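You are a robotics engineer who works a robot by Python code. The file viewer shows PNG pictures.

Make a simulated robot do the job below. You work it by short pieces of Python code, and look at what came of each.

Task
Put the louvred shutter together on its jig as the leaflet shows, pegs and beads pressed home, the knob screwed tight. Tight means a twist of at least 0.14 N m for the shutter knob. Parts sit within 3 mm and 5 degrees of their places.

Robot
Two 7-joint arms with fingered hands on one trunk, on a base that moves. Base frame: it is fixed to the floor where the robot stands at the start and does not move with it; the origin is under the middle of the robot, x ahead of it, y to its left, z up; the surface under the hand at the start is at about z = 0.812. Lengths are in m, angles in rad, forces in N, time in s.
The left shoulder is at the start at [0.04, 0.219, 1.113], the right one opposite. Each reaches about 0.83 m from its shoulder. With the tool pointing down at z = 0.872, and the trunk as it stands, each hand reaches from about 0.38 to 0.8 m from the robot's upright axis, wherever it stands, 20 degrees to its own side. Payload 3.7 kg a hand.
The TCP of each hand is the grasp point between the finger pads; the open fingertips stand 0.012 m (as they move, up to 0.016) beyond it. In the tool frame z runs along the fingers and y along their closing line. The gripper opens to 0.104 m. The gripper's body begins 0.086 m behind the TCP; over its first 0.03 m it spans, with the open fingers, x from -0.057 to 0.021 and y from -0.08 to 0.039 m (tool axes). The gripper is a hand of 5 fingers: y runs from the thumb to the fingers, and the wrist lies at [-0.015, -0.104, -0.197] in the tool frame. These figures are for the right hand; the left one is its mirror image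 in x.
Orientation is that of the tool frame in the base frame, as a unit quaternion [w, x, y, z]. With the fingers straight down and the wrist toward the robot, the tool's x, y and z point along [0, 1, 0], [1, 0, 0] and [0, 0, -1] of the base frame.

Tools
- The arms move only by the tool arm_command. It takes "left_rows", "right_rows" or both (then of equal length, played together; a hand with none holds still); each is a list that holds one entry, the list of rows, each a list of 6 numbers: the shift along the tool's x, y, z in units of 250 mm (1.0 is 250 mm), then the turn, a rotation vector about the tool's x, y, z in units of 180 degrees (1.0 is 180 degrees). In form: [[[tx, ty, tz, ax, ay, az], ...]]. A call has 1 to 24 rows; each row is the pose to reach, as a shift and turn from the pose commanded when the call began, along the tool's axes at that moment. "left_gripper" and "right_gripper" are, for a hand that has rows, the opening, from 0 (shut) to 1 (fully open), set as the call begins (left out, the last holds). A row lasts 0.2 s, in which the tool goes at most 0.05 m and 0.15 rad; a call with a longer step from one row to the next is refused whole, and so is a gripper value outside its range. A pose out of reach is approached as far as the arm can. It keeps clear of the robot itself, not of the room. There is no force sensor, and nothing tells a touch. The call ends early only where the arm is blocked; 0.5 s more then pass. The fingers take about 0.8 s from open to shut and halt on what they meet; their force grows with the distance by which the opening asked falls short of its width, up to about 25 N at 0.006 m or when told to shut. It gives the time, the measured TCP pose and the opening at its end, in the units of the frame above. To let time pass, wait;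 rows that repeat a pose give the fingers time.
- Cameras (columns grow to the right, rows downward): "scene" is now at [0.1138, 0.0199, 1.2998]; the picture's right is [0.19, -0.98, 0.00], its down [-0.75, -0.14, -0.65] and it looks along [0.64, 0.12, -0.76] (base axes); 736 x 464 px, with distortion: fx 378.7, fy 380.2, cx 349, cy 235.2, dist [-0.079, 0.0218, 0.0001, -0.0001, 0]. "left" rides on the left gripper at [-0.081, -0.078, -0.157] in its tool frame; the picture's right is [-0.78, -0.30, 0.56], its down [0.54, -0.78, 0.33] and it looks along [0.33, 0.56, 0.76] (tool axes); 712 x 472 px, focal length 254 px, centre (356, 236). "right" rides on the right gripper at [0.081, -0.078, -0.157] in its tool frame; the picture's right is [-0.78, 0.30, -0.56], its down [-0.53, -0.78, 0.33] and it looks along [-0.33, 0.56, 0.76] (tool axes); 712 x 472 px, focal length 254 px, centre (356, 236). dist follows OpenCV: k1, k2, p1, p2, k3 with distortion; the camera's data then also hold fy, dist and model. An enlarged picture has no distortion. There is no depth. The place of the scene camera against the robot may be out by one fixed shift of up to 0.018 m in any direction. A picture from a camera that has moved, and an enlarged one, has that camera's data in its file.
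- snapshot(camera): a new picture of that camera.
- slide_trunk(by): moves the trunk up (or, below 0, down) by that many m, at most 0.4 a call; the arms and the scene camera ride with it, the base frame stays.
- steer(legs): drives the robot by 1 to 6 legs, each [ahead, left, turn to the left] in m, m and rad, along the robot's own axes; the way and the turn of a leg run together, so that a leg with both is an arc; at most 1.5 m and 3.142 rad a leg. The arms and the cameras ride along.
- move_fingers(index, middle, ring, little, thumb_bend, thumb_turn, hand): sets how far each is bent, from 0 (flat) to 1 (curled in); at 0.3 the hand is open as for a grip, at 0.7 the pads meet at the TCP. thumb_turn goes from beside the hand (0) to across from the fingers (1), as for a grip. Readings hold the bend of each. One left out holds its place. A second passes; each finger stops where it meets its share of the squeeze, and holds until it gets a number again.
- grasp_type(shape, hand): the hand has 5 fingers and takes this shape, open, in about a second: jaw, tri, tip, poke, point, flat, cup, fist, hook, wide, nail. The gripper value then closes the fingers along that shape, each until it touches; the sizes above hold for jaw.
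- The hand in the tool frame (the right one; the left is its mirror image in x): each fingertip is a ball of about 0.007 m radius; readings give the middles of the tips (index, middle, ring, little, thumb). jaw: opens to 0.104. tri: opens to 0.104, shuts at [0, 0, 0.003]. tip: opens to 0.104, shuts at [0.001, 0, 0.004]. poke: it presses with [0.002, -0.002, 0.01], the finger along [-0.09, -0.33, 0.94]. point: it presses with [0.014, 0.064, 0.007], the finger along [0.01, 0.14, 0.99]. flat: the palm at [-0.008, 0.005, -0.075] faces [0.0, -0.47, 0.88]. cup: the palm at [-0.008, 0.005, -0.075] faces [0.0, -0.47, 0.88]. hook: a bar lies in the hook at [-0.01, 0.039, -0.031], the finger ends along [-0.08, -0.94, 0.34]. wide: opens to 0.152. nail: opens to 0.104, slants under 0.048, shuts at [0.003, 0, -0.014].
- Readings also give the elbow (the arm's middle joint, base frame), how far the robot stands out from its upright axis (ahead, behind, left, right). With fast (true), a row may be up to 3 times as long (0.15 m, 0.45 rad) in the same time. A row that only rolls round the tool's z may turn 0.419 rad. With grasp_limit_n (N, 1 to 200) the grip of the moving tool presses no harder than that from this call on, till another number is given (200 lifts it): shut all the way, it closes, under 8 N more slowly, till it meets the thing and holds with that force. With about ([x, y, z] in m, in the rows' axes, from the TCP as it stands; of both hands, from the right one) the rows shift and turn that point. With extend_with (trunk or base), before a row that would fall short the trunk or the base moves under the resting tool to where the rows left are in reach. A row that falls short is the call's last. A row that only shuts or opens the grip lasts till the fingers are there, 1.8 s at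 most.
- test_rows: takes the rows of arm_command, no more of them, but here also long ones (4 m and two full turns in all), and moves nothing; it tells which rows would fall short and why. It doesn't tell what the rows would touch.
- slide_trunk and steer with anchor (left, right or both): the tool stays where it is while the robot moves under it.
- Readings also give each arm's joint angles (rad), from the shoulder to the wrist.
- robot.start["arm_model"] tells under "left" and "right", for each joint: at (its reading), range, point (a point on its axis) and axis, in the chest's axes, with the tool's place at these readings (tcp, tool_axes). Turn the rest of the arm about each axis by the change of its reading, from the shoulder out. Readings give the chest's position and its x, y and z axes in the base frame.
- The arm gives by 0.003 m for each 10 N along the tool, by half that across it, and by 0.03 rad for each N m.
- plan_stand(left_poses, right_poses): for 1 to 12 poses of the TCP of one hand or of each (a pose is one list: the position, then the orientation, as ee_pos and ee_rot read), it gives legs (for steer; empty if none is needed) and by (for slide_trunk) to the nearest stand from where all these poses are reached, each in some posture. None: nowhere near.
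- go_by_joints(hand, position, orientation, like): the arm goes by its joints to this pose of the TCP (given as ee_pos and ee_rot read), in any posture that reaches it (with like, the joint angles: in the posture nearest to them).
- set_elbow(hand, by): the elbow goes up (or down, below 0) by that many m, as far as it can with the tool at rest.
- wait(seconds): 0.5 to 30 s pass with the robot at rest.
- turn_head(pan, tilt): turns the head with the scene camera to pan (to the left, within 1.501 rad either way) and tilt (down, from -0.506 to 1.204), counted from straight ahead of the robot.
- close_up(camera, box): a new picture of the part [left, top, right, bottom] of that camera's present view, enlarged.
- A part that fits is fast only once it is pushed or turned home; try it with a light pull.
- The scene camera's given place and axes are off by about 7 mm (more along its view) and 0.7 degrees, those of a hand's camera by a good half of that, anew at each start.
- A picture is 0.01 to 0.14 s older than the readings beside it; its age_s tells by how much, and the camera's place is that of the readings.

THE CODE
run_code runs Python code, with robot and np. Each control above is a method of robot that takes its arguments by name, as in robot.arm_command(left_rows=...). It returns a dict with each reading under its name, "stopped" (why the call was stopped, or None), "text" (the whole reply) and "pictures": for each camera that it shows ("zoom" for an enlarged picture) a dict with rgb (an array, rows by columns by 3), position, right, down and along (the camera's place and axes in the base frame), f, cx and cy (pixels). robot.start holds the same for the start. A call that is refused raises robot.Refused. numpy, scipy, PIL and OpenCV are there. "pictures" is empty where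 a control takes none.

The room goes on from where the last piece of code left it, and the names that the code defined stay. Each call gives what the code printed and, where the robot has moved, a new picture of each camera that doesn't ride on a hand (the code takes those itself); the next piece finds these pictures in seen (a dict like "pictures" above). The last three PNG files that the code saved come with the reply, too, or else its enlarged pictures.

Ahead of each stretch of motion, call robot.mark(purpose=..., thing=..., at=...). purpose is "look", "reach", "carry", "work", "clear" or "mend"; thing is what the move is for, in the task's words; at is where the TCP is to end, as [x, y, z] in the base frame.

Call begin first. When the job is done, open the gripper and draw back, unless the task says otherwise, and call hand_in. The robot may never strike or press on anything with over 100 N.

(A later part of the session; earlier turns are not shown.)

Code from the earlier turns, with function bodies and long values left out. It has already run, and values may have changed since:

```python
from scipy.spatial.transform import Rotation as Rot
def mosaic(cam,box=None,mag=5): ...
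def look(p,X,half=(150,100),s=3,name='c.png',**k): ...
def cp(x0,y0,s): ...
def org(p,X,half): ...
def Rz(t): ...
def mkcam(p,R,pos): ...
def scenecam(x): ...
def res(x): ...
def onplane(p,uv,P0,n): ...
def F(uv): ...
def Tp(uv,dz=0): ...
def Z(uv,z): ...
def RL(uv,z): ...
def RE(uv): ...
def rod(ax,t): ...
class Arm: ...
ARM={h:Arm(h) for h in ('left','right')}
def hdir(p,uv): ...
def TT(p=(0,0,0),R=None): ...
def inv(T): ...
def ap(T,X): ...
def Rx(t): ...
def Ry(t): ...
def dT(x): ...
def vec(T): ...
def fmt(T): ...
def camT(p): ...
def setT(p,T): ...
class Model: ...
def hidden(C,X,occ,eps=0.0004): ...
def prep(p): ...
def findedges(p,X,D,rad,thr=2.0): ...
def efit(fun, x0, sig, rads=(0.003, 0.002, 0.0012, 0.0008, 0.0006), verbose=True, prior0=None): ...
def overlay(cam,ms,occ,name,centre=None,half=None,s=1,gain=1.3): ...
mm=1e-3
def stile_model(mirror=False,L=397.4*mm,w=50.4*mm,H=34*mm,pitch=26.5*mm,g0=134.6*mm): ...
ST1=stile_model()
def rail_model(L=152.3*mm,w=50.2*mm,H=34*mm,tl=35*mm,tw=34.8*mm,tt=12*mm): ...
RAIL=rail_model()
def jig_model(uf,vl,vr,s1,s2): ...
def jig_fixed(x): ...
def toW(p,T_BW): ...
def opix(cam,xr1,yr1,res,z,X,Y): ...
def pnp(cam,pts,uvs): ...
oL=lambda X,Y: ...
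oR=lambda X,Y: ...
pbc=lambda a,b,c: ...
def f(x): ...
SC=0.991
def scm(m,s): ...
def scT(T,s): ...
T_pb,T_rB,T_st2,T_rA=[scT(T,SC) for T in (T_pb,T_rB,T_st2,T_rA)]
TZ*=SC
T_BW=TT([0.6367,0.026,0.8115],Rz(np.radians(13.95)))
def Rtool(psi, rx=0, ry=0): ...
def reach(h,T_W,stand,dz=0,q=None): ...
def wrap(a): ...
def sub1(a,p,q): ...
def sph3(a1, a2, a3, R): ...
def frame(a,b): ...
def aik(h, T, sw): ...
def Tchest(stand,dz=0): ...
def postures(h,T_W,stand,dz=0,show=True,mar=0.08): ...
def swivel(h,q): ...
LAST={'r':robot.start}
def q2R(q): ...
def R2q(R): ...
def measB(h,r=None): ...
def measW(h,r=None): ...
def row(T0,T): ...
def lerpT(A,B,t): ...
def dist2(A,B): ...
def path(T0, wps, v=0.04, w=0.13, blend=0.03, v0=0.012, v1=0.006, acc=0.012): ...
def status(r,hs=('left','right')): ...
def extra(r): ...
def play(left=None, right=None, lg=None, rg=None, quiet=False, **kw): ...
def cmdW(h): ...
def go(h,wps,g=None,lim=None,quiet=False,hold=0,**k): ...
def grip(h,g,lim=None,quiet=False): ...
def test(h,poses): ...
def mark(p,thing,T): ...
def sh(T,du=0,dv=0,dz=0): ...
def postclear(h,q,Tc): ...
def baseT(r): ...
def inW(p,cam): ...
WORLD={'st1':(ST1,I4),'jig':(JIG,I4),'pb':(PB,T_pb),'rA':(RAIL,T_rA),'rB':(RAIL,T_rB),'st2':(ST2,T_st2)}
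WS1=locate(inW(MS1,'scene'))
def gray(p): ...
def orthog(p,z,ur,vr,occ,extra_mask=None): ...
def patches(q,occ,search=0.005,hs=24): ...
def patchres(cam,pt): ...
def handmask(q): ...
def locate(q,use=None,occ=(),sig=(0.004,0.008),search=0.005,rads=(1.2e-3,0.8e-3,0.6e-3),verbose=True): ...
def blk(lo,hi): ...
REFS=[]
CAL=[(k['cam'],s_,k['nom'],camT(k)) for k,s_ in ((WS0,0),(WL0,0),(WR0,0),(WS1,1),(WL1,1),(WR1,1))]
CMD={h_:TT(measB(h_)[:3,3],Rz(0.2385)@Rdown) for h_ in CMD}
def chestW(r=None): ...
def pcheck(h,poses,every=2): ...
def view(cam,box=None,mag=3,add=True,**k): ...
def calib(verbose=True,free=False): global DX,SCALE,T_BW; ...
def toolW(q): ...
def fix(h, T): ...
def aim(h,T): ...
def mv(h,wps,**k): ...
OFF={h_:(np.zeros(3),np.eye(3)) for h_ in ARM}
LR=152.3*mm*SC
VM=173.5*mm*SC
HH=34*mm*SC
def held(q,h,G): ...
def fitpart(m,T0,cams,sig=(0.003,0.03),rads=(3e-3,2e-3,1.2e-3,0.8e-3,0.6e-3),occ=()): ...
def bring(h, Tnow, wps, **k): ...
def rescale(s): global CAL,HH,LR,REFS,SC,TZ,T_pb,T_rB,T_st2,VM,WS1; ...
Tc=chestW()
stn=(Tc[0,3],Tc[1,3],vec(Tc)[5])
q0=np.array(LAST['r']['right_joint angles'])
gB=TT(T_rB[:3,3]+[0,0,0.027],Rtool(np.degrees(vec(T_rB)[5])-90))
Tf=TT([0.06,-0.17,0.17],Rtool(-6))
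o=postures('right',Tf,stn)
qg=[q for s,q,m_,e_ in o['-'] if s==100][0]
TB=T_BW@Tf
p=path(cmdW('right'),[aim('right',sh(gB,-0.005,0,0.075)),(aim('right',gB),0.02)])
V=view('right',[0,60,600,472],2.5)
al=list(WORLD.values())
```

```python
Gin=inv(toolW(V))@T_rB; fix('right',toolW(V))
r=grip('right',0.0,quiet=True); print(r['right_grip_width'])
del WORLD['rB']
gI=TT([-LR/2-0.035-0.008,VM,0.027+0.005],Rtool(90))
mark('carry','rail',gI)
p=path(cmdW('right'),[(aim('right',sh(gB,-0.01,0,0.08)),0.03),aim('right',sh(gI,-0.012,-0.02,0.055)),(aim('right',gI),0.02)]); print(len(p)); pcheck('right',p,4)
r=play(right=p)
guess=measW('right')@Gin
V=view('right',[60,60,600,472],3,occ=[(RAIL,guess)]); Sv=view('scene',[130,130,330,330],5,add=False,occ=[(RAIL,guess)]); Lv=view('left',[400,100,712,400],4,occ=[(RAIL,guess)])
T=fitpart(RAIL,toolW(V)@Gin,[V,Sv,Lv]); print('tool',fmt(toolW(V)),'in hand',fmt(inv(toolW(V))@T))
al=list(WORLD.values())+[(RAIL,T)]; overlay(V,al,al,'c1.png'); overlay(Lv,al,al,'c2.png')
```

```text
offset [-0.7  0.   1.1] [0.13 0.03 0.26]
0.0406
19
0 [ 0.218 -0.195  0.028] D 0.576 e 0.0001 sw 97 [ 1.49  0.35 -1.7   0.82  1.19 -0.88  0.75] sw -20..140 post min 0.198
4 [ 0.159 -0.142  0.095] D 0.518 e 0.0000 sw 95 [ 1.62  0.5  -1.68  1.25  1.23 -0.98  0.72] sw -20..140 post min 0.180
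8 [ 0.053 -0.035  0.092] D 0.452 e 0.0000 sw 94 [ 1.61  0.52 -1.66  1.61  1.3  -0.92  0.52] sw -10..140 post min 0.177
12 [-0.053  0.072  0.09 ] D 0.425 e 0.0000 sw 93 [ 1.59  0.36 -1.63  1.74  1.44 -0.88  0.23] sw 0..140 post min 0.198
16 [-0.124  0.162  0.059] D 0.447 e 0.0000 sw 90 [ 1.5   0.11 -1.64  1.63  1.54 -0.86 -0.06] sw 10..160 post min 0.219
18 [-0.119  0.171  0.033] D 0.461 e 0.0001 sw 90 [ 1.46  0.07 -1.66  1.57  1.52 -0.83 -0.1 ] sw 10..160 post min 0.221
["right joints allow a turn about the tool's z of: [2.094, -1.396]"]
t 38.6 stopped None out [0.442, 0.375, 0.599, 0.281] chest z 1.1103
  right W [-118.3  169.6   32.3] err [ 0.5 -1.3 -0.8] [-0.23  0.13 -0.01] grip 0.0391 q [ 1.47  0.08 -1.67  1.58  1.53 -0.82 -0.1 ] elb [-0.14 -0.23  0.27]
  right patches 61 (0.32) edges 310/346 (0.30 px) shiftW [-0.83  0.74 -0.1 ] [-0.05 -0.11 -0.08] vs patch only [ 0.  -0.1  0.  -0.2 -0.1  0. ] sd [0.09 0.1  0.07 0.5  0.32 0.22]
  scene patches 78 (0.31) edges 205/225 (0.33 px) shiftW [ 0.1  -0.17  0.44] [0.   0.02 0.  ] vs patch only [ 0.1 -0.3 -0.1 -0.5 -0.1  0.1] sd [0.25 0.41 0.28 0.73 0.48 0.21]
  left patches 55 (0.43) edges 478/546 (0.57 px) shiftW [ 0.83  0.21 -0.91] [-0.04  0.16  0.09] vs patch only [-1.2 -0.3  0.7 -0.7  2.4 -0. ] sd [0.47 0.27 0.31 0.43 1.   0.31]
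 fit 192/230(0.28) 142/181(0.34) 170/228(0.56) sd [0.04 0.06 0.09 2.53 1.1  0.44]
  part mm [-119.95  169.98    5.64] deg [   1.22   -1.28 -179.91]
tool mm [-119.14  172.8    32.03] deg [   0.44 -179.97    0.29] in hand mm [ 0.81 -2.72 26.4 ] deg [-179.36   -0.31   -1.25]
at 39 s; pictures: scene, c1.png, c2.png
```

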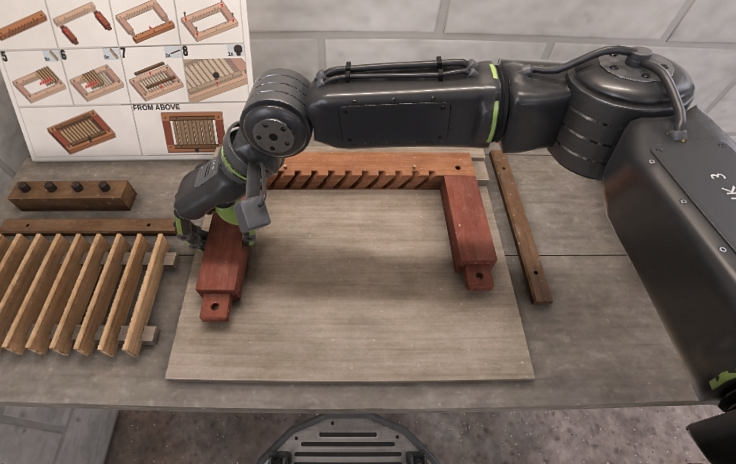

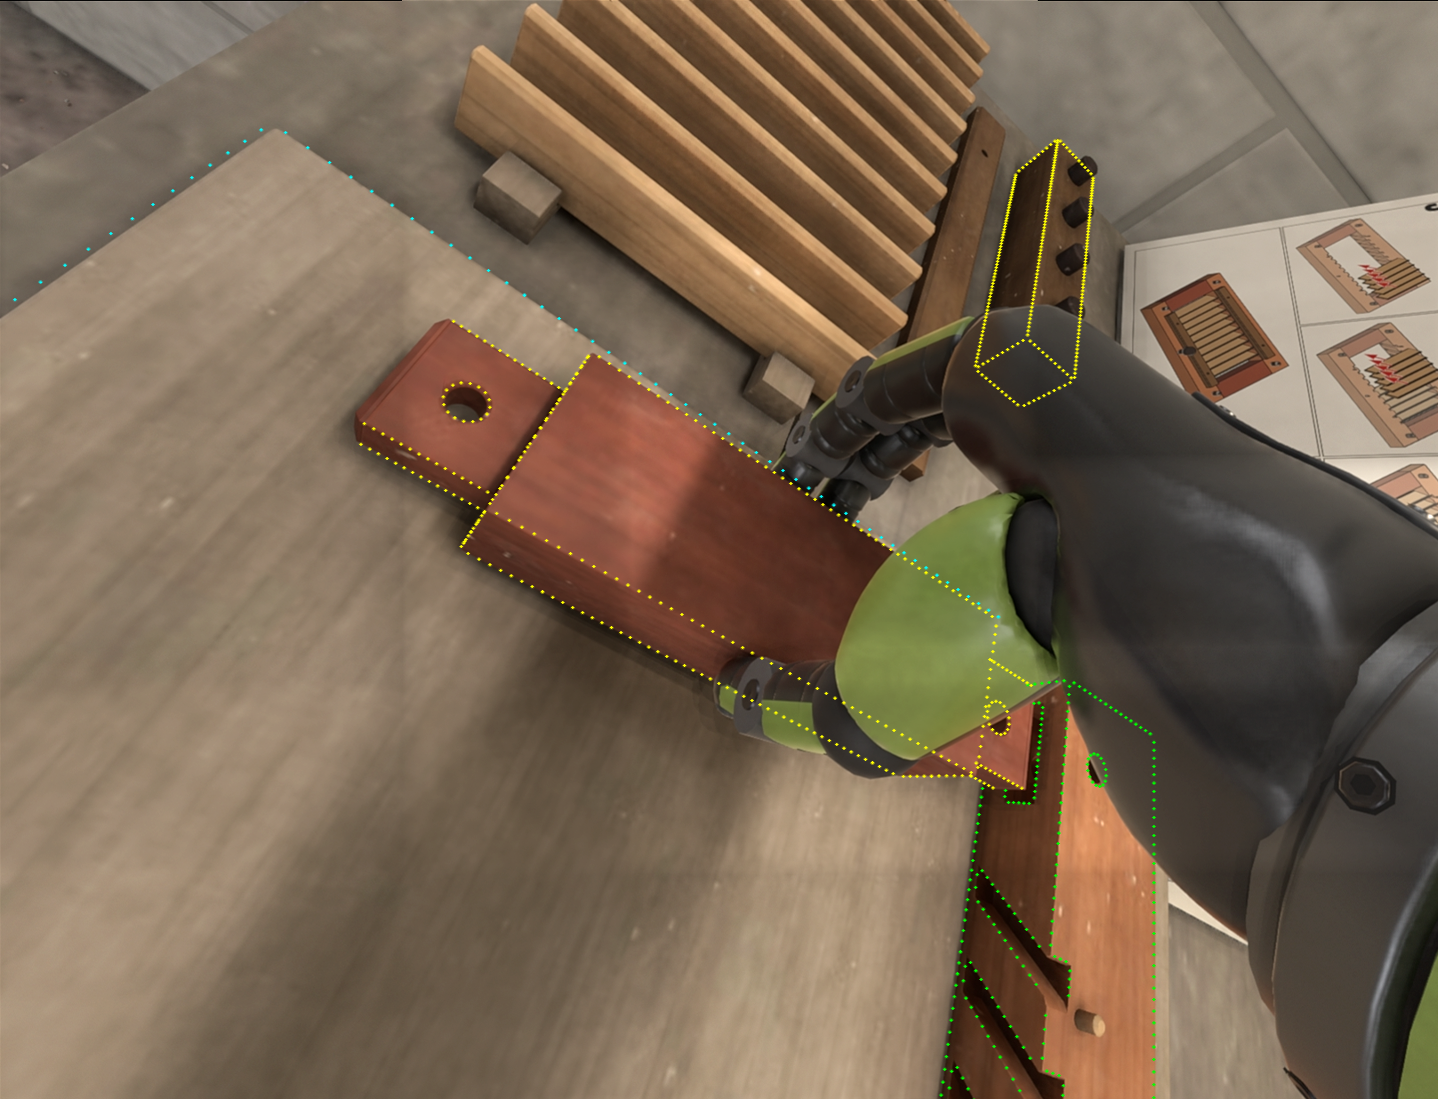

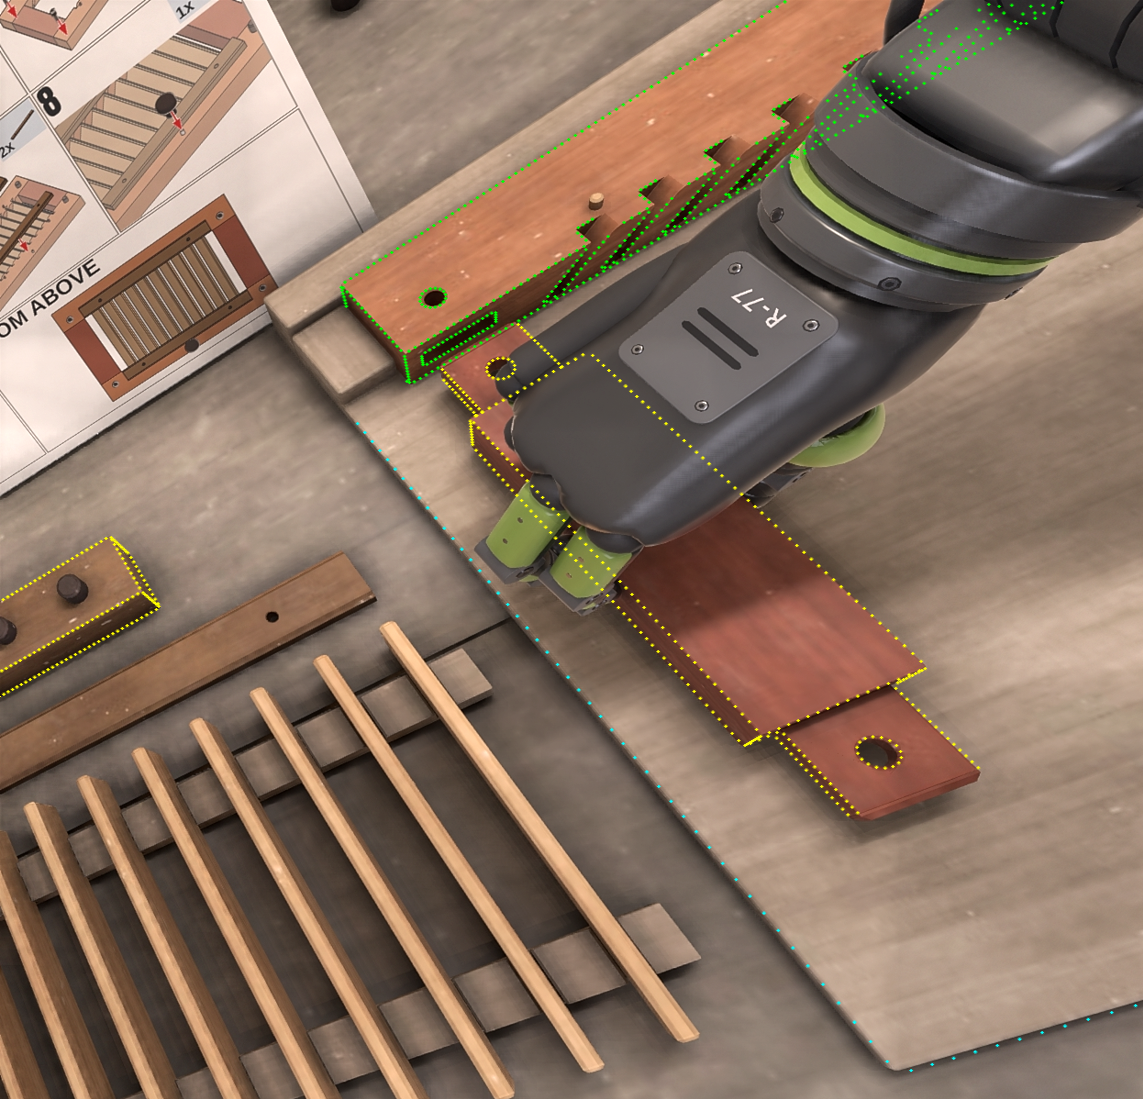

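```python
D=TT([-LR/2,VM,0.0],Rz(np.pi))
def rel(T,D): return 'off mm %s deg %s'%(((T[:3,3]-D[:3,3])*1000).round(2),np.degrees(Rot.from_matrix(T[:3,:3]@D[:3,:3].T).as_rotvec()).round(2))
print(rel(T,D))
mark('work','rail',sh(gI,0.044,0,-0.005))
r=bring('right',T,[(sh(D,-0.039,0,0.0003),0.005),(sh(D,-0.028,0,0),0.005),(sh(D,-0.008,0,0),0.008)],blend=0.002)
g_=sh(D,-0.008)
V=view('right',[60,60,600,472],3,occ=[(RAIL,g_)],add=False); Lv=view('left',[400,100,712,400],4,occ=[(RAIL,g_)],add=False); Sv=view('scene',[130,130,330,330],5,add=False,occ=[(RAIL,g_)])
T=fitpart(RAIL,g_,[V,Lv,Sv]); print(rel(T,D),'tool',fmt(toolW(V)),'in hand',fmt(inv(toolW(V))@T))
```

```text
off mm [-44.94  -0.92   5.64] deg [-0.82 -0.77  0.08]
["right joints allow a turn about the tool's z of: [2.094, -1.047]"]
t 40.4 stopped None out [0.484, 0.374, 0.599, 0.278] chest z 1.1103
  right W [-80.4 171.   28.1] err [ 1.1 -0.5  0.7] [-0.25  0.18  0.09] grip 0.0386 q [ 1.43  0.06 -1.62  1.41  1.64 -0.86 -0.3 ] elb [-0.14 -0.22  0.25]
  right patches 54 (0.29) edges 306/390 (0.56 px) shiftW [-1.    1.18 -1.09] [-0.15  0.03  0.01] vs patch only [-0.1  0.   0.   0.1  0.4  0.2] sd [0.1  0.1  0.06 0.48 0.36 0.19]
  left patches 92 (0.30) edges 228/284 (0.76 px) shiftW [-0.23 -1.05 -1.31] [0.08 0.05 0.12] vs patch only [ 0.  -0.1 -0.1 -0.1 -0.1  0.2] sd [0.36 0.25 0.24 0.39 0.75 0.3 ]
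  scene patches 89 (0.30) edges 176/209 (0.58 px) shiftW [ 0.65 -0.67  0.55] [0.07 0.08 0.01] vs patch only [ 0.7 -0.8  0.3 -1.6 -1.2  0.6] sd [0.25 0.39 0.26 0.71 0.47 0.23]
 fit 178/208(0.35) 153/191(0.40) 151/187(0.36) sd [0.05 0.07 0.1  2.49 1.32 0.58]
  part mm [-82.72 170.62   0.8 ] deg [  0.45  -0.12 179.89]
off mm [-7.71 -0.28  0.8 ] deg [ 0.08  0.29 -0.11] tool mm [-81.31 173.06  27.23] deg [   0.49 -179.01   -0.75] in hand mm [ 0.97 -2.66 26.43] deg [-179.59   -0.67   -1.09]
at 40 s; pictures: scene, 325_zoom.png, 326_zoom.png, 327_zoom.png
```

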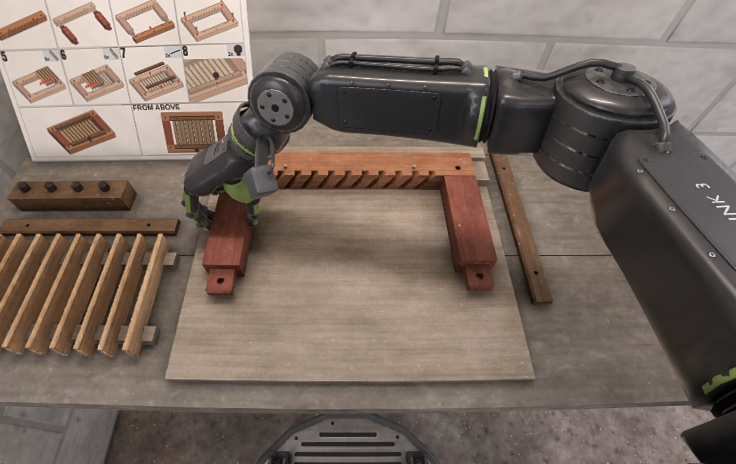

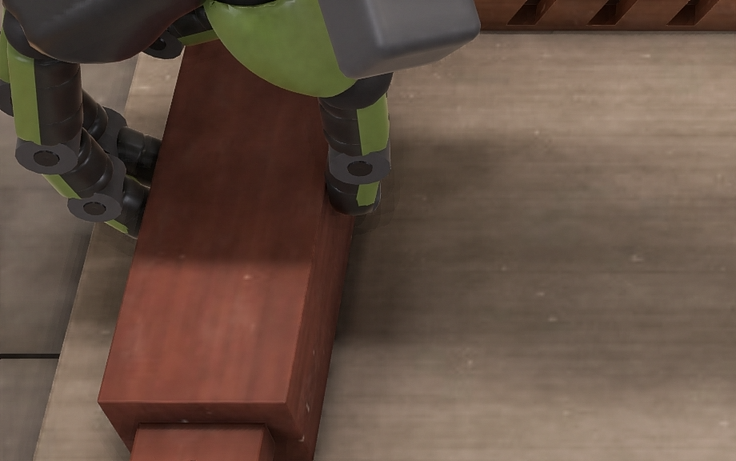

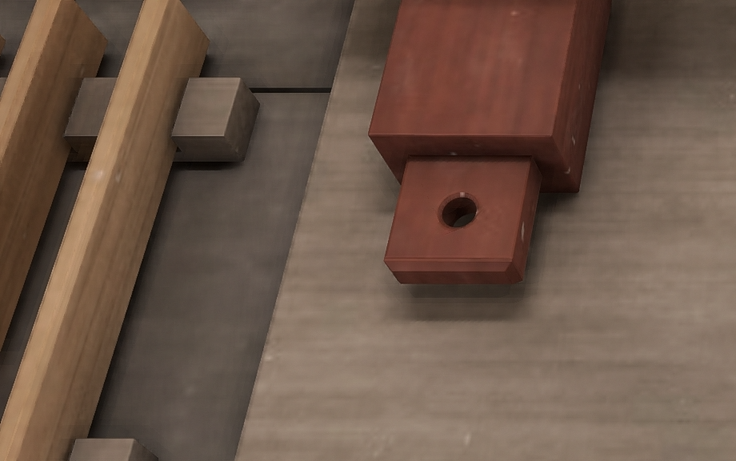

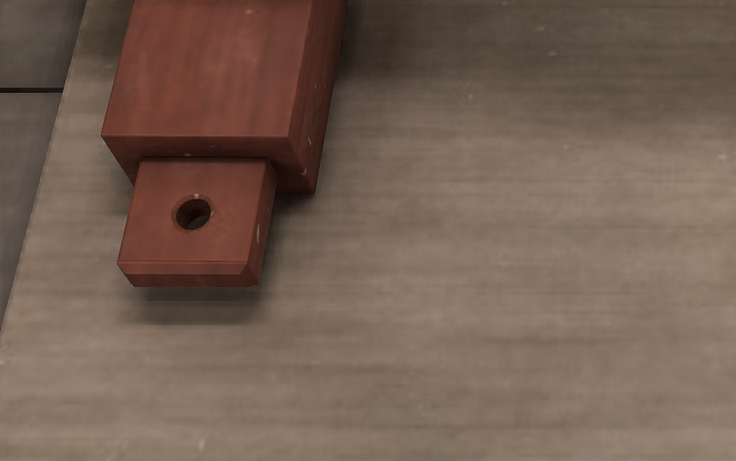

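```python
G=inv(T)@cmdW('right')
r=play(right=[sh(D,x_,-0.0004,0.0005)@G for x_ in (-0.005,-0.002,0.001,0.003)])
V=view('right',[60,60,600,472],3,occ=[(RAIL,D)],add=False); Lv=view('left',[400,100,712,400],4,occ=[(RAIL,D)],add=False); Sv=view('scene',[130,130,330,330],5,add=False,occ=[(RAIL,D)])
T=fitpart(RAIL,D,[V,Lv,Sv]); print(rel(T,D),'tool',fmt(toolW(V)),'in hand',fmt(inv(toolW(V))@T))
look(Lv,[0,VM,0.034],(130,100),5,'c1.png');
```

```text
["right joints allow a turn about the tool's z of: [2.094, -1.047]"]
t 41.5 stopped None out [0.491, 0.375, 0.599, 0.277] chest z 1.1114
  right W [-74.5 172.5  28.5] err [-3.7  1.1  1.4] [-0.33  0.14  0.09] grip 0.0386 q [ 1.42  0.05 -1.61  1.37  1.65 -0.87 -0.33] elb [-0.15 -0.21  0.25]
  right patches 53 (0.40) edges 315/391 (0.57 px) shiftW [-1.57  0.97  1.12] [-0.04  0.02  0.07] vs patch only [-0.  -0.1  0.1 -0.6 -0.1 -0.1] sd [0.1  0.1  0.07 0.48 0.36 0.19]
  left patches 104 (0.29) edges 196/264 (0.75 px) shiftW [-0.06 -0.27  0.1 ] [ 0.03 -0.06  0.03] vs patch only [-0.  -0.1 -0.  -0.2 -0.   0.2] sd [0.34 0.25 0.22 0.38 0.71 0.29]
  scene patches 98 (0.37) edges 165/200 (0.64 px) shiftW [ 0.54 -0.47  0.5 ] [0.05 0.06 0.01] vs patch only [ 0.5 -0.6  0.1 -1.2 -0.8  0.4] sd [0.23 0.36 0.24 0.65 0.43 0.21]
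 fit 164/205(0.48) 172/189(0.42) 178/194(0.45) sd [0.06 0.07 0.09 2.55 1.27 0.61]
  part mm [-75.53 171.81   0.44] deg [  0.17  -0.08 179.21]
off mm [-0.52  0.9   0.44] deg [ 0.05  0.11 -0.79] tool mm [-73.53 174.36  26.83] deg [   0.58 -179.34   -0.56] in hand mm [ 1.72 -2.71 26.4 ] deg [-179.68   -1.82   -0.87]
at 42 s; pictures: scene, c1.png
```

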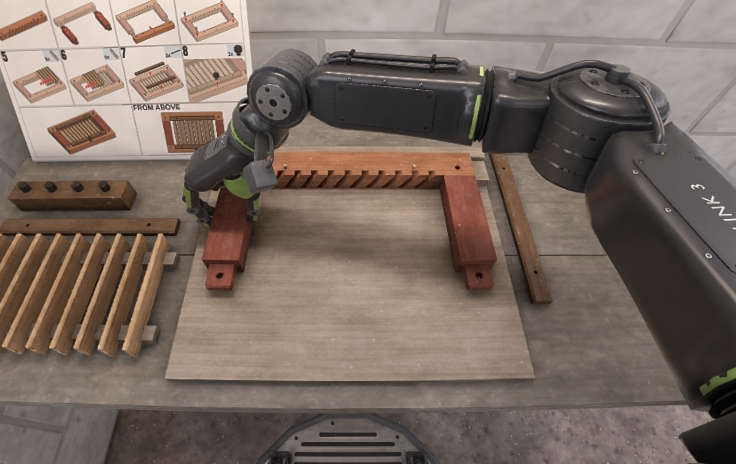

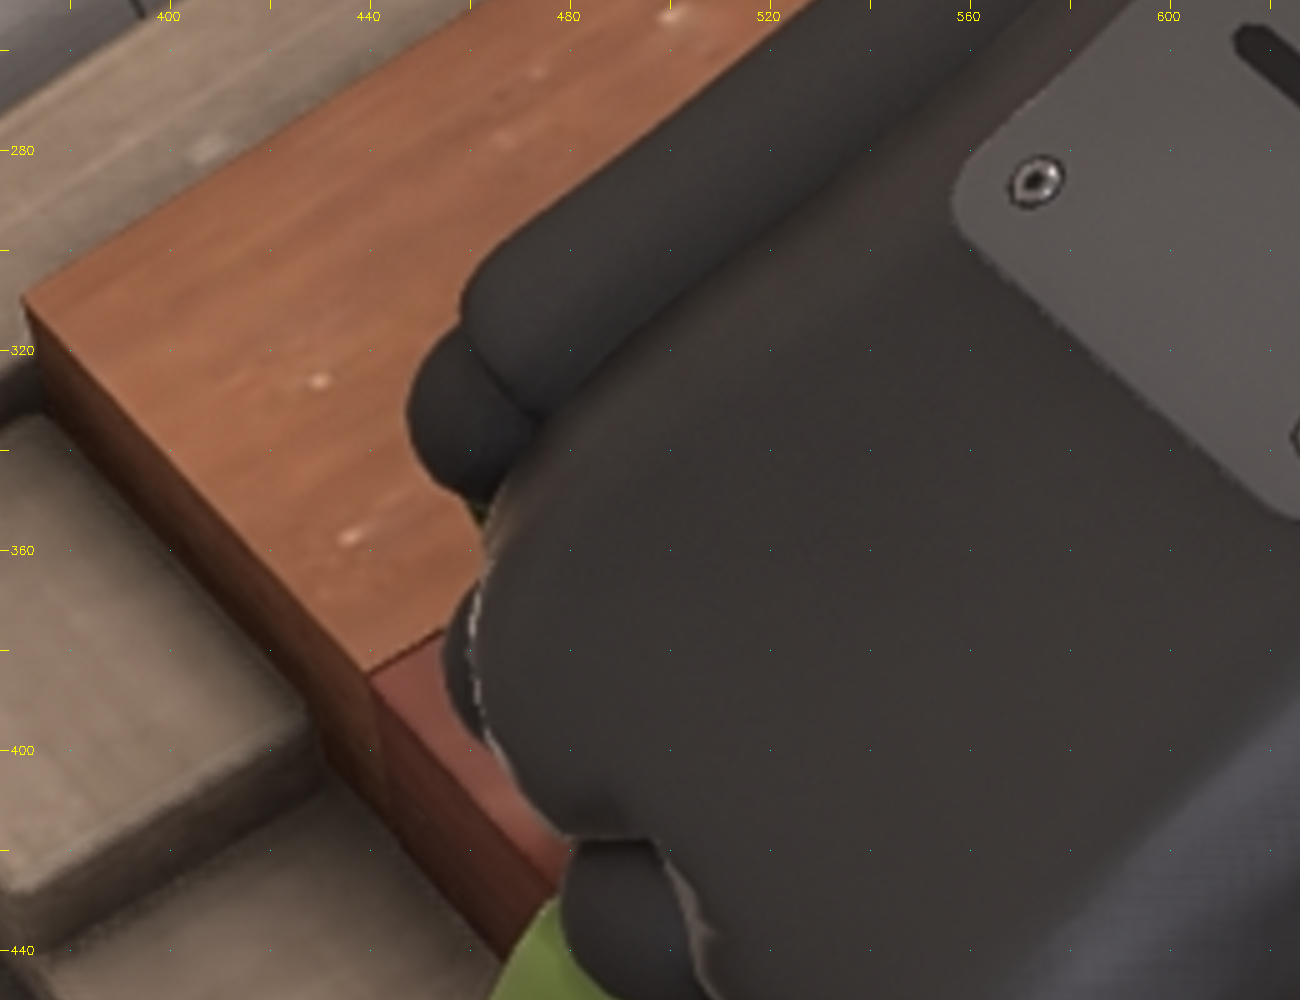

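```python
Dq=TT([0,VM,0],Rz(np.radians(0.6)))@TT([0,-VM,0])@D
r=play(right=[sh(Dq,0.0015,-0.0008,0.0003)@G,sh(Dq,0.0005,-0.0012,0.0)@G])
V=view('right',[60,60,600,472],3,occ=[(RAIL,D)],add=False); Sv=view('scene',[130,130,330,330],5,add=False,occ=[(RAIL,D)])
T=fitpart(RAIL,D,[V,Sv]); print(rel(T,D),'tool',fmt(toolW(V)),'in hand',fmt(inv(toolW(V))@T))
overlay(Sv,[(RAIL,T)],[(RAIL,T)],'c1.png',[-0.13,VM,0.02],(200,200),2.5)
```

```text
["right joints allow a turn about the tool's z of: [2.094, -1.047]"]
t 42.1 stopped None out [0.493, 0.375, 0.599, 0.278] chest z 1.1114
  right W [-73.3 171.4  27.8] err [0.  1.6 1.2] [ 0.16  0.42 -0.05] grip 0.0386 q [ 1.42  0.06 -1.61  1.37  1.66 -0.87 -0.35] elb [-0.14 -0.22  0.25]
  right patches 55 (0.37) edges 321/393 (0.59 px) shiftW [-1.33  1.39  0.5 ] [-0.06 -0.04 -0.01] vs patch only [ 0.  -0.2  0.1 -1.2 -0.5 -0.2] sd [0.1  0.1  0.06 0.49 0.36 0.19]
  scene patches 97 (0.39) edges 159/207 (0.67 px) shiftW [ 0.53 -0.58  0.4 ] [0.06 0.06 0.01] vs patch only [ 0.5 -0.7  0.1 -1.4 -0.9  0.5] sd [0.24 0.37 0.25 0.67 0.44 0.21]
 fit 194/204(0.36) 175/186(0.45) sd [0.06 0.08 0.13 2.26 1.55 0.79]
  part mm [-75.47 170.73   0.69] deg [  -0.53    0.87 -179.94]
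off mm [-0.46 -0.17  0.69] deg [0.55 0.34 0.05] tool mm [-73.53 173.08  26.9 ] deg [   1.49 -179.24   -1.25] in hand mm [ 1.65 -2.68 26.21] deg [-179.75   -1.4    -0.66]
at 42 s; pictures: scene, c1.png
```

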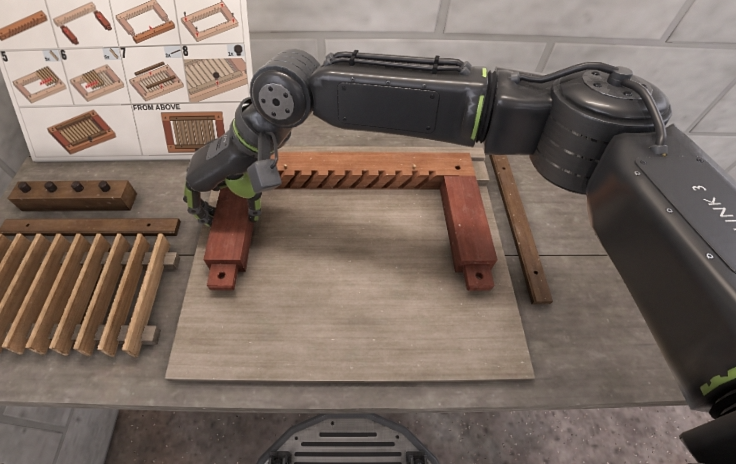

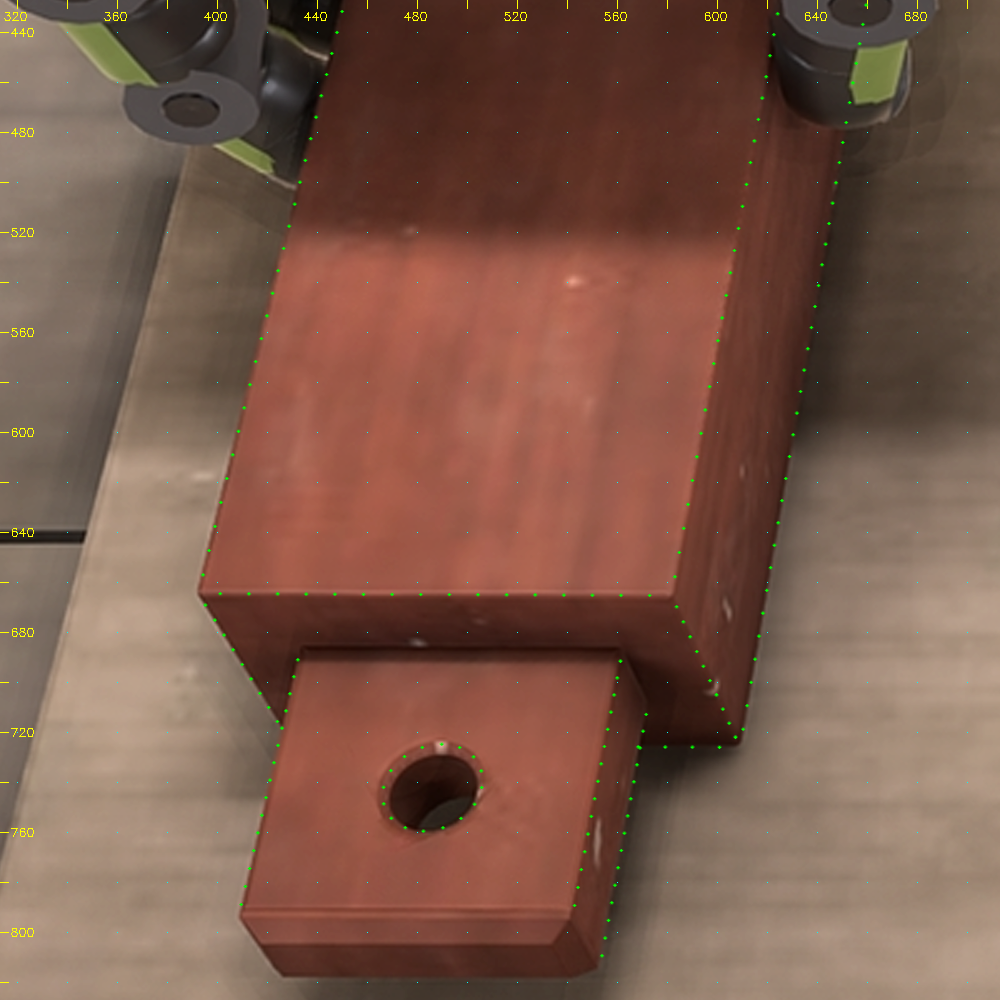

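```python
WORLD['rB']=(RAIL,T); WS_=50.4*mm*SC
gS=T_st2@TT([-WS_/2,-0.001,0.026],Rtool(0,0,-4))
M=toolW(V); OFFs=OFF['right']; print(OFFs[0])
wp=[(aim('right',sh(M,0.0,0,0.06)),0.025),aim('right',TT([0.07,-0.12,0.13],Rtool(90))),aim('right',TT([0.05,-0.40,0.11],Rtool(90,0,-2))),aim('right',sh(gS,0,0,0.05))]
p=path(cmdW('right'),wp,blend=0.06); print(len(p)); pcheck('right',p+[aim('right',gS)],2); print(test('right',p[-22:]+[aim('right',gS)]))
```

```text
[-0.0007  0.      0.0011]
22
0 [-0.074  0.17   0.038] D 0.497 e 0.0001 sw 87 [ 1.43  0.06 -1.6   1.38  1.66 -0.88 -0.34] sw 10..130 post min 0.224
2 [-0.069  0.162  0.086] D 0.493 e 0.0000 sw 87 [ 1.51  0.08 -1.54  1.4   1.73 -0.96 -0.34] sw 10..160 post min 0.223
4 [-0.036  0.094  0.1  ] D 0.488 e 0.0000 sw 85 [ 1.51  0.24 -1.49  1.42  1.8  -1.03 -0.48] sw 0..130 post min 0.211
6 [-0.002  0.025  0.11 ] D 0.495 e 0.0000 sw 83 [ 1.51  0.38 -1.45  1.39  1.88 -1.12 -0.65] sw 10..130 post min 0.197
8 [ 0.032 -0.044  0.12 ] D 0.514 e 0.0000 sw 82 [ 1.51  0.47 -1.41  1.28  1.95 -1.24 -0.84] sw 10..120 post min 0.185
10 [ 0.061 -0.116  0.128] D 0.537 e 0.0000 sw 80 [ 1.52  0.54 -1.38  1.13  2.   -1.35 -1.02] sw 20..120 post min 0.176
12 [ 0.064 -0.193  0.126] D 0.545 e 0.0000 sw 80 [ 1.51  0.65 -1.35  1.08  2.03 -1.44 -1.17] sw 20..120 post min 0.157
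14 [ 0.059 -0.271  0.12 ] D 0.554 e 0.0000 sw 79 [ 1.5   0.76 -1.34  1.    2.05 -1.52 -1.33] sw 30..120 post min 0.139
16 [ 0.053 -0.348  0.115] D 0.574 e 0.0001 sw 79 [ 1.5   0.81 -1.33  0.83  2.06 -1.63 -1.53] sw 40..120 post min 0.130
18 [ 0.037 -0.42   0.096] D 0.590 e 0.0001 sw 80 [ 1.48  0.86 -1.34  0.66  2.05 -1.7  -1.73] sw 40..120 post min 0.121
20 [ 0.014 -0.458  0.07 ] D 0.589 e 0.0000 sw 82 [ 1.41  0.94 -1.33  0.67  2.06 -1.69 -1.83] sw 40..120 post min 0.104
22 [ 0.01  -0.464  0.015] D 0.594 e 0.0001 sw 85 [ 1.31  0.91 -1.33  0.6   2.08 -1.62 -1.94] sw 20..130 post min 0.108
every row is in reach
right fingertips at the last pose, as now bent (base frame): [[0.736, -0.4, 0.824], [0.754, -0.397, 0.826], [0.772, -0.424, 0.895], [0.784, -0.424, 0.902], [0.758, -0.456, 0.826]]
at 42 s; pictures: scene
```

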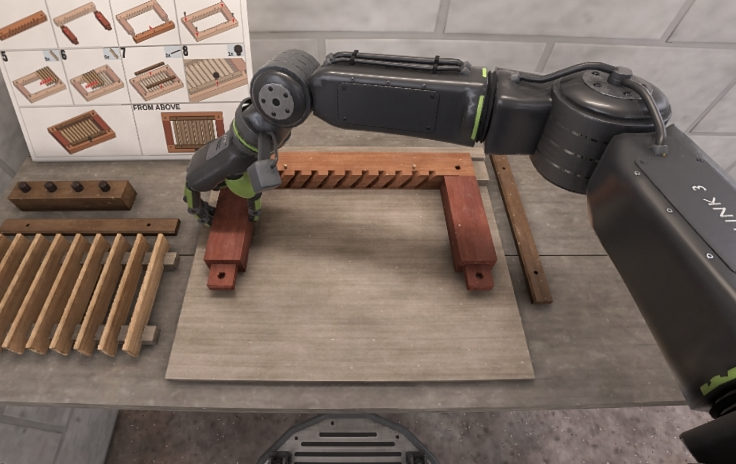

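```python
gS=T_st2@TT([-WS_/2,-0.001,0.026],Rtool(0,0,-2))
mark('clear','rail',sh(M,0,0,0.06))
r=grip('right',0.68,quiet=True)
mark('reach','second stile',gS)
wp=[(aim('right',sh(M,0.0,0,0.06)),0.025),aim('right',TT([0.07,-0.12,0.13],Rtool(90))),aim('right',TT([0.055,-0.39,0.11],Rtool(90,0,-1))),aim('right',sh(gS,0,0,0.04))]
p=path(cmdW('right'),wp,blend=0.06); tx=test('right',p[-22:]+[aim('right',gS)]); print(tx); assert 'every row' in tx
r=play(right=p)
print(postclear('right',np.array(r['right_joint angles']),chestW()),fmt(chestW()))
V=view('right',[0,60,600,472],2.5); calib(); print('tool',rel(toolW(V),gS)); al=list(WORLD.values()); overlay(V,al,al,'c1.png')
Sv=view('scene',[130,130,560,330],5,add=False,use=['st1','jig','pb','st2'])
for k_,D_ in (('rA',TT([-LR/2,-VM,0])),('rB',D)):
    T0=WORLD.pop(k_)[1]; T=fitpart(RAIL,T0,[Sv],sig=(0.0005,0.01),rads=(1.2e-3,0.8e-3,0.6e-3)); WORLD[k_]=(RAIL,T); print(k_,rel(T,D_))
```

```text
every row is in reach
right fingertips at the last pose, as now bent (base frame): [[0.732, -0.386, 0.825], [0.75, -0.383, 0.825], [0.775, -0.427, 0.886], [0.787, -0.425, 0.893], [0.762, -0.468, 0.826]]
["right joints allow a turn about the tool's z of: [4.538, -0.175]"]
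t 49.0 stopped None out [0.57, 0.375, 0.597, 0.625] chest z 1.1111
  right W [  11.  -464.    55.2] err [ 0.7 -0.1 -0. ] [0.13 0.24 0.04] grip 0.0712 q [ 1.4   0.92 -1.34  0.62  2.06 -1.7  -1.86] elb [-0.26 -0.46  0.26]
0.10769883231148449 mm [-496.54    1.86  297.64] deg [ 0.05  0.05 -0.15]
  right patches 108 (0.50) edges 601/807 (0.69 px) shiftW [ 0.5  -0.43  0.34] [-0.08  0.13 -0.06] vs patch only [ 0.1  0.2 -0.1  0.4 -0.4  0.2] sd [0.08 0.08 0.05 0.19 0.19 0.15]
T_BW mm [630.85  22.58 813.33] deg [-0.02  0.01 13.69]
scene mm [-0.69  7.18  3.13] deg [0.84 0.16 0.02] sd [0.6 1.1 1.3]
left mm [ 2.25 -0.01 -0.04] deg [ 0.03  0.34 -0.03] sd [1.  0.8 1.3]
right mm [0.11 4.53 1.08] deg [-0.19 -0.03  0.39] sd [0.9 0.6 1.2]
   right 1 [-0.1 -0.1  0.4] [ 0.02  0.04 -0.08]
   right 1 [ 0.4 -0.6 -0. ] [0.01 0.12 0.07]
   left 1 [-0.5 -0.1  0.5] [ 0.02 -0.11 -0.05]
   right 1 [-0.2  0.7 -0.2] [ 0.05 -0.11  0.06]
tool off mm [-0.39  2.54 41.24] deg [0.1  0.21 0.35]
  scene patches 288 (0.26) edges 425/719 (1.03 px) shiftW [-0.13 -0.1   0.2 ] [ 0.01 -0.01  0.  ] vs patch only [ 0.   0.   0.  -0.  -0.1  0. ] sd [0.09 0.12 0.07 0.22 0.16 0.07]
 fit 247/273(0.34) sd [0.25 0.13 0.31 2.33 1.94 1.  ]
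  part mm [ -75.57 -170.57    1.02] deg [-0.14 -0.23  0.62]
rA off mm [-0.56  0.34  1.02] deg [-0.14 -0.23  0.62]
 fit 262/275(0.21) sd [0.26 0.12 0.32 2.17 1.69 0.86]
  part mm [-75.6  170.41   0.73] deg [  -0.46    0.26 -179.99]
rB off mm [-0.59 -0.5   0.73] deg [0.17 0.29 0.01]
at 49 s; pictures: scene, c1.png
```

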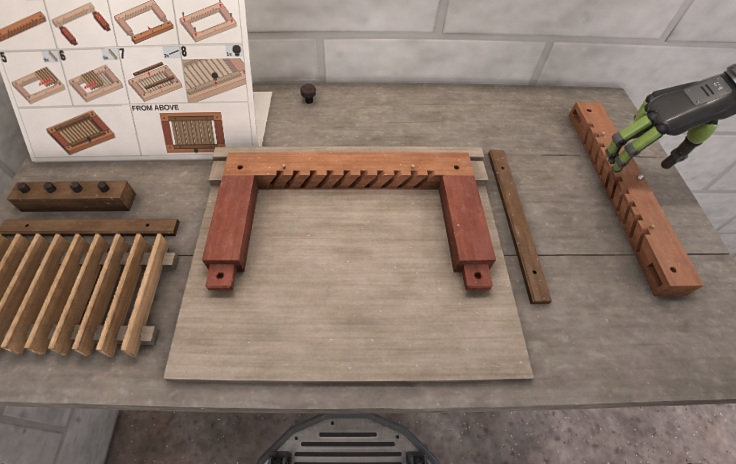

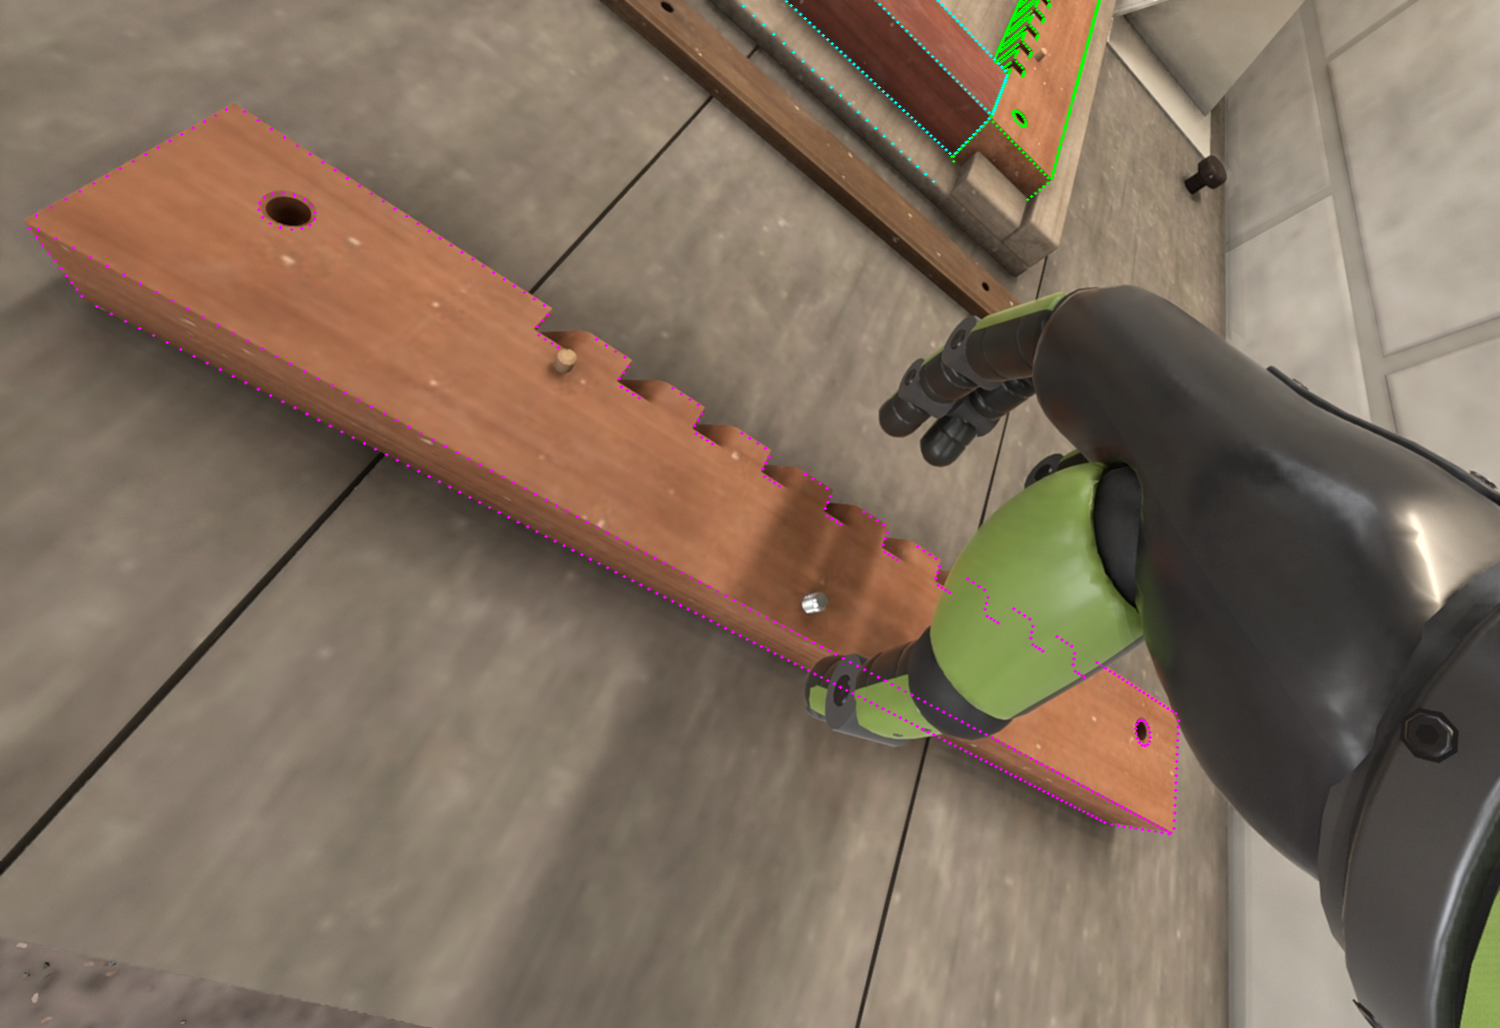

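```python
T0=WORLD.pop('st1')[1]; T=fitpart(ST1,T0,[Sv],sig=(0.001,0.01),rads=(1.2e-3,0.8e-3,0.6e-3)); WORLD['st1']=(ST1,T0)
al=list(WORLD.values()); overlay(Sv,al,al,'c1.png',[0,0.1,0.02],(300,130),2.5)
fix('right',toolW(V))
r=mv('right',[(gS,0.02)])
V=view('right',[0,60,600,472],2.5,add=False); Gin=inv(toolW(V))@T_st2; print(rel(toolW(V),gS)); fix('right',toolW(V))
r=grip('right',0.0); print(r['right_fingertips'])
```

```text
fit 559/663(0.20) sd [0.19 0.05 0.19 1.47 1.64 1.4 ]
  part mm [ 1.09  0.17 -0.34] deg [-0.02 -0.53 -0.06]
  offset [-0.  -2.5  0. ] [-0.18 -0.08 -0.02]
["right joints allow a turn about the tool's z of: [4.538, -0.175]"]
t 50.3 stopped None out [0.57, 0.375, 0.597, 0.628] chest z 1.1111
  right W [  11.6 -465.4   14.8] err [0.7 1.1 0.6] [-0.18 -0.08  0.38] grip 0.0712 q [ 1.32  0.88 -1.32  0.56  2.05 -1.65 -1.93] elb [-0.25 -0.45  0.25]
  right patches 92 (0.50) edges 351/466 (0.86 px) shiftW [-0.42 -0.14  0.44] [-0.02  0.03 -0.05] vs patch only [ 0.   0.2 -0.2  0.3 -0.3  0.1] sd [0.08 0.07 0.07 0.2  0.23 0.17]
off mm [ 0.47 -0.7   0.4 ] deg [-0.34 -0.25  0.27]
  offset [-0.5 -1.8 -0.4] [ 0.16  0.17 -0.3 ]
["right joints allow a turn about the tool's z of: [4.538, -0.175]"]
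t 52.2 stopped None out [0.569, 0.375, 0.597, 0.628] chest z 1.1111
  right W [  11.4 -464.7   15. ] err [0.4 1.7 0.8] [-0.06 -0.1   0.38] grip 0.0402 q [ 1.32  0.88 -1.32  0.56  2.05 -1.66 -1.94] elb [-0.25 -0.45  0.25]
[[0.0094, 0.0286, 0.0041], [-0.0091, 0.0305, 0.0041], [-0.0252, -0.0063, -0.0609], [-0.0354, -0.007, -0.0671], [-0.0016, -0.0286, 0.0029]]
at 52 s; pictures: scene, c1.png
```

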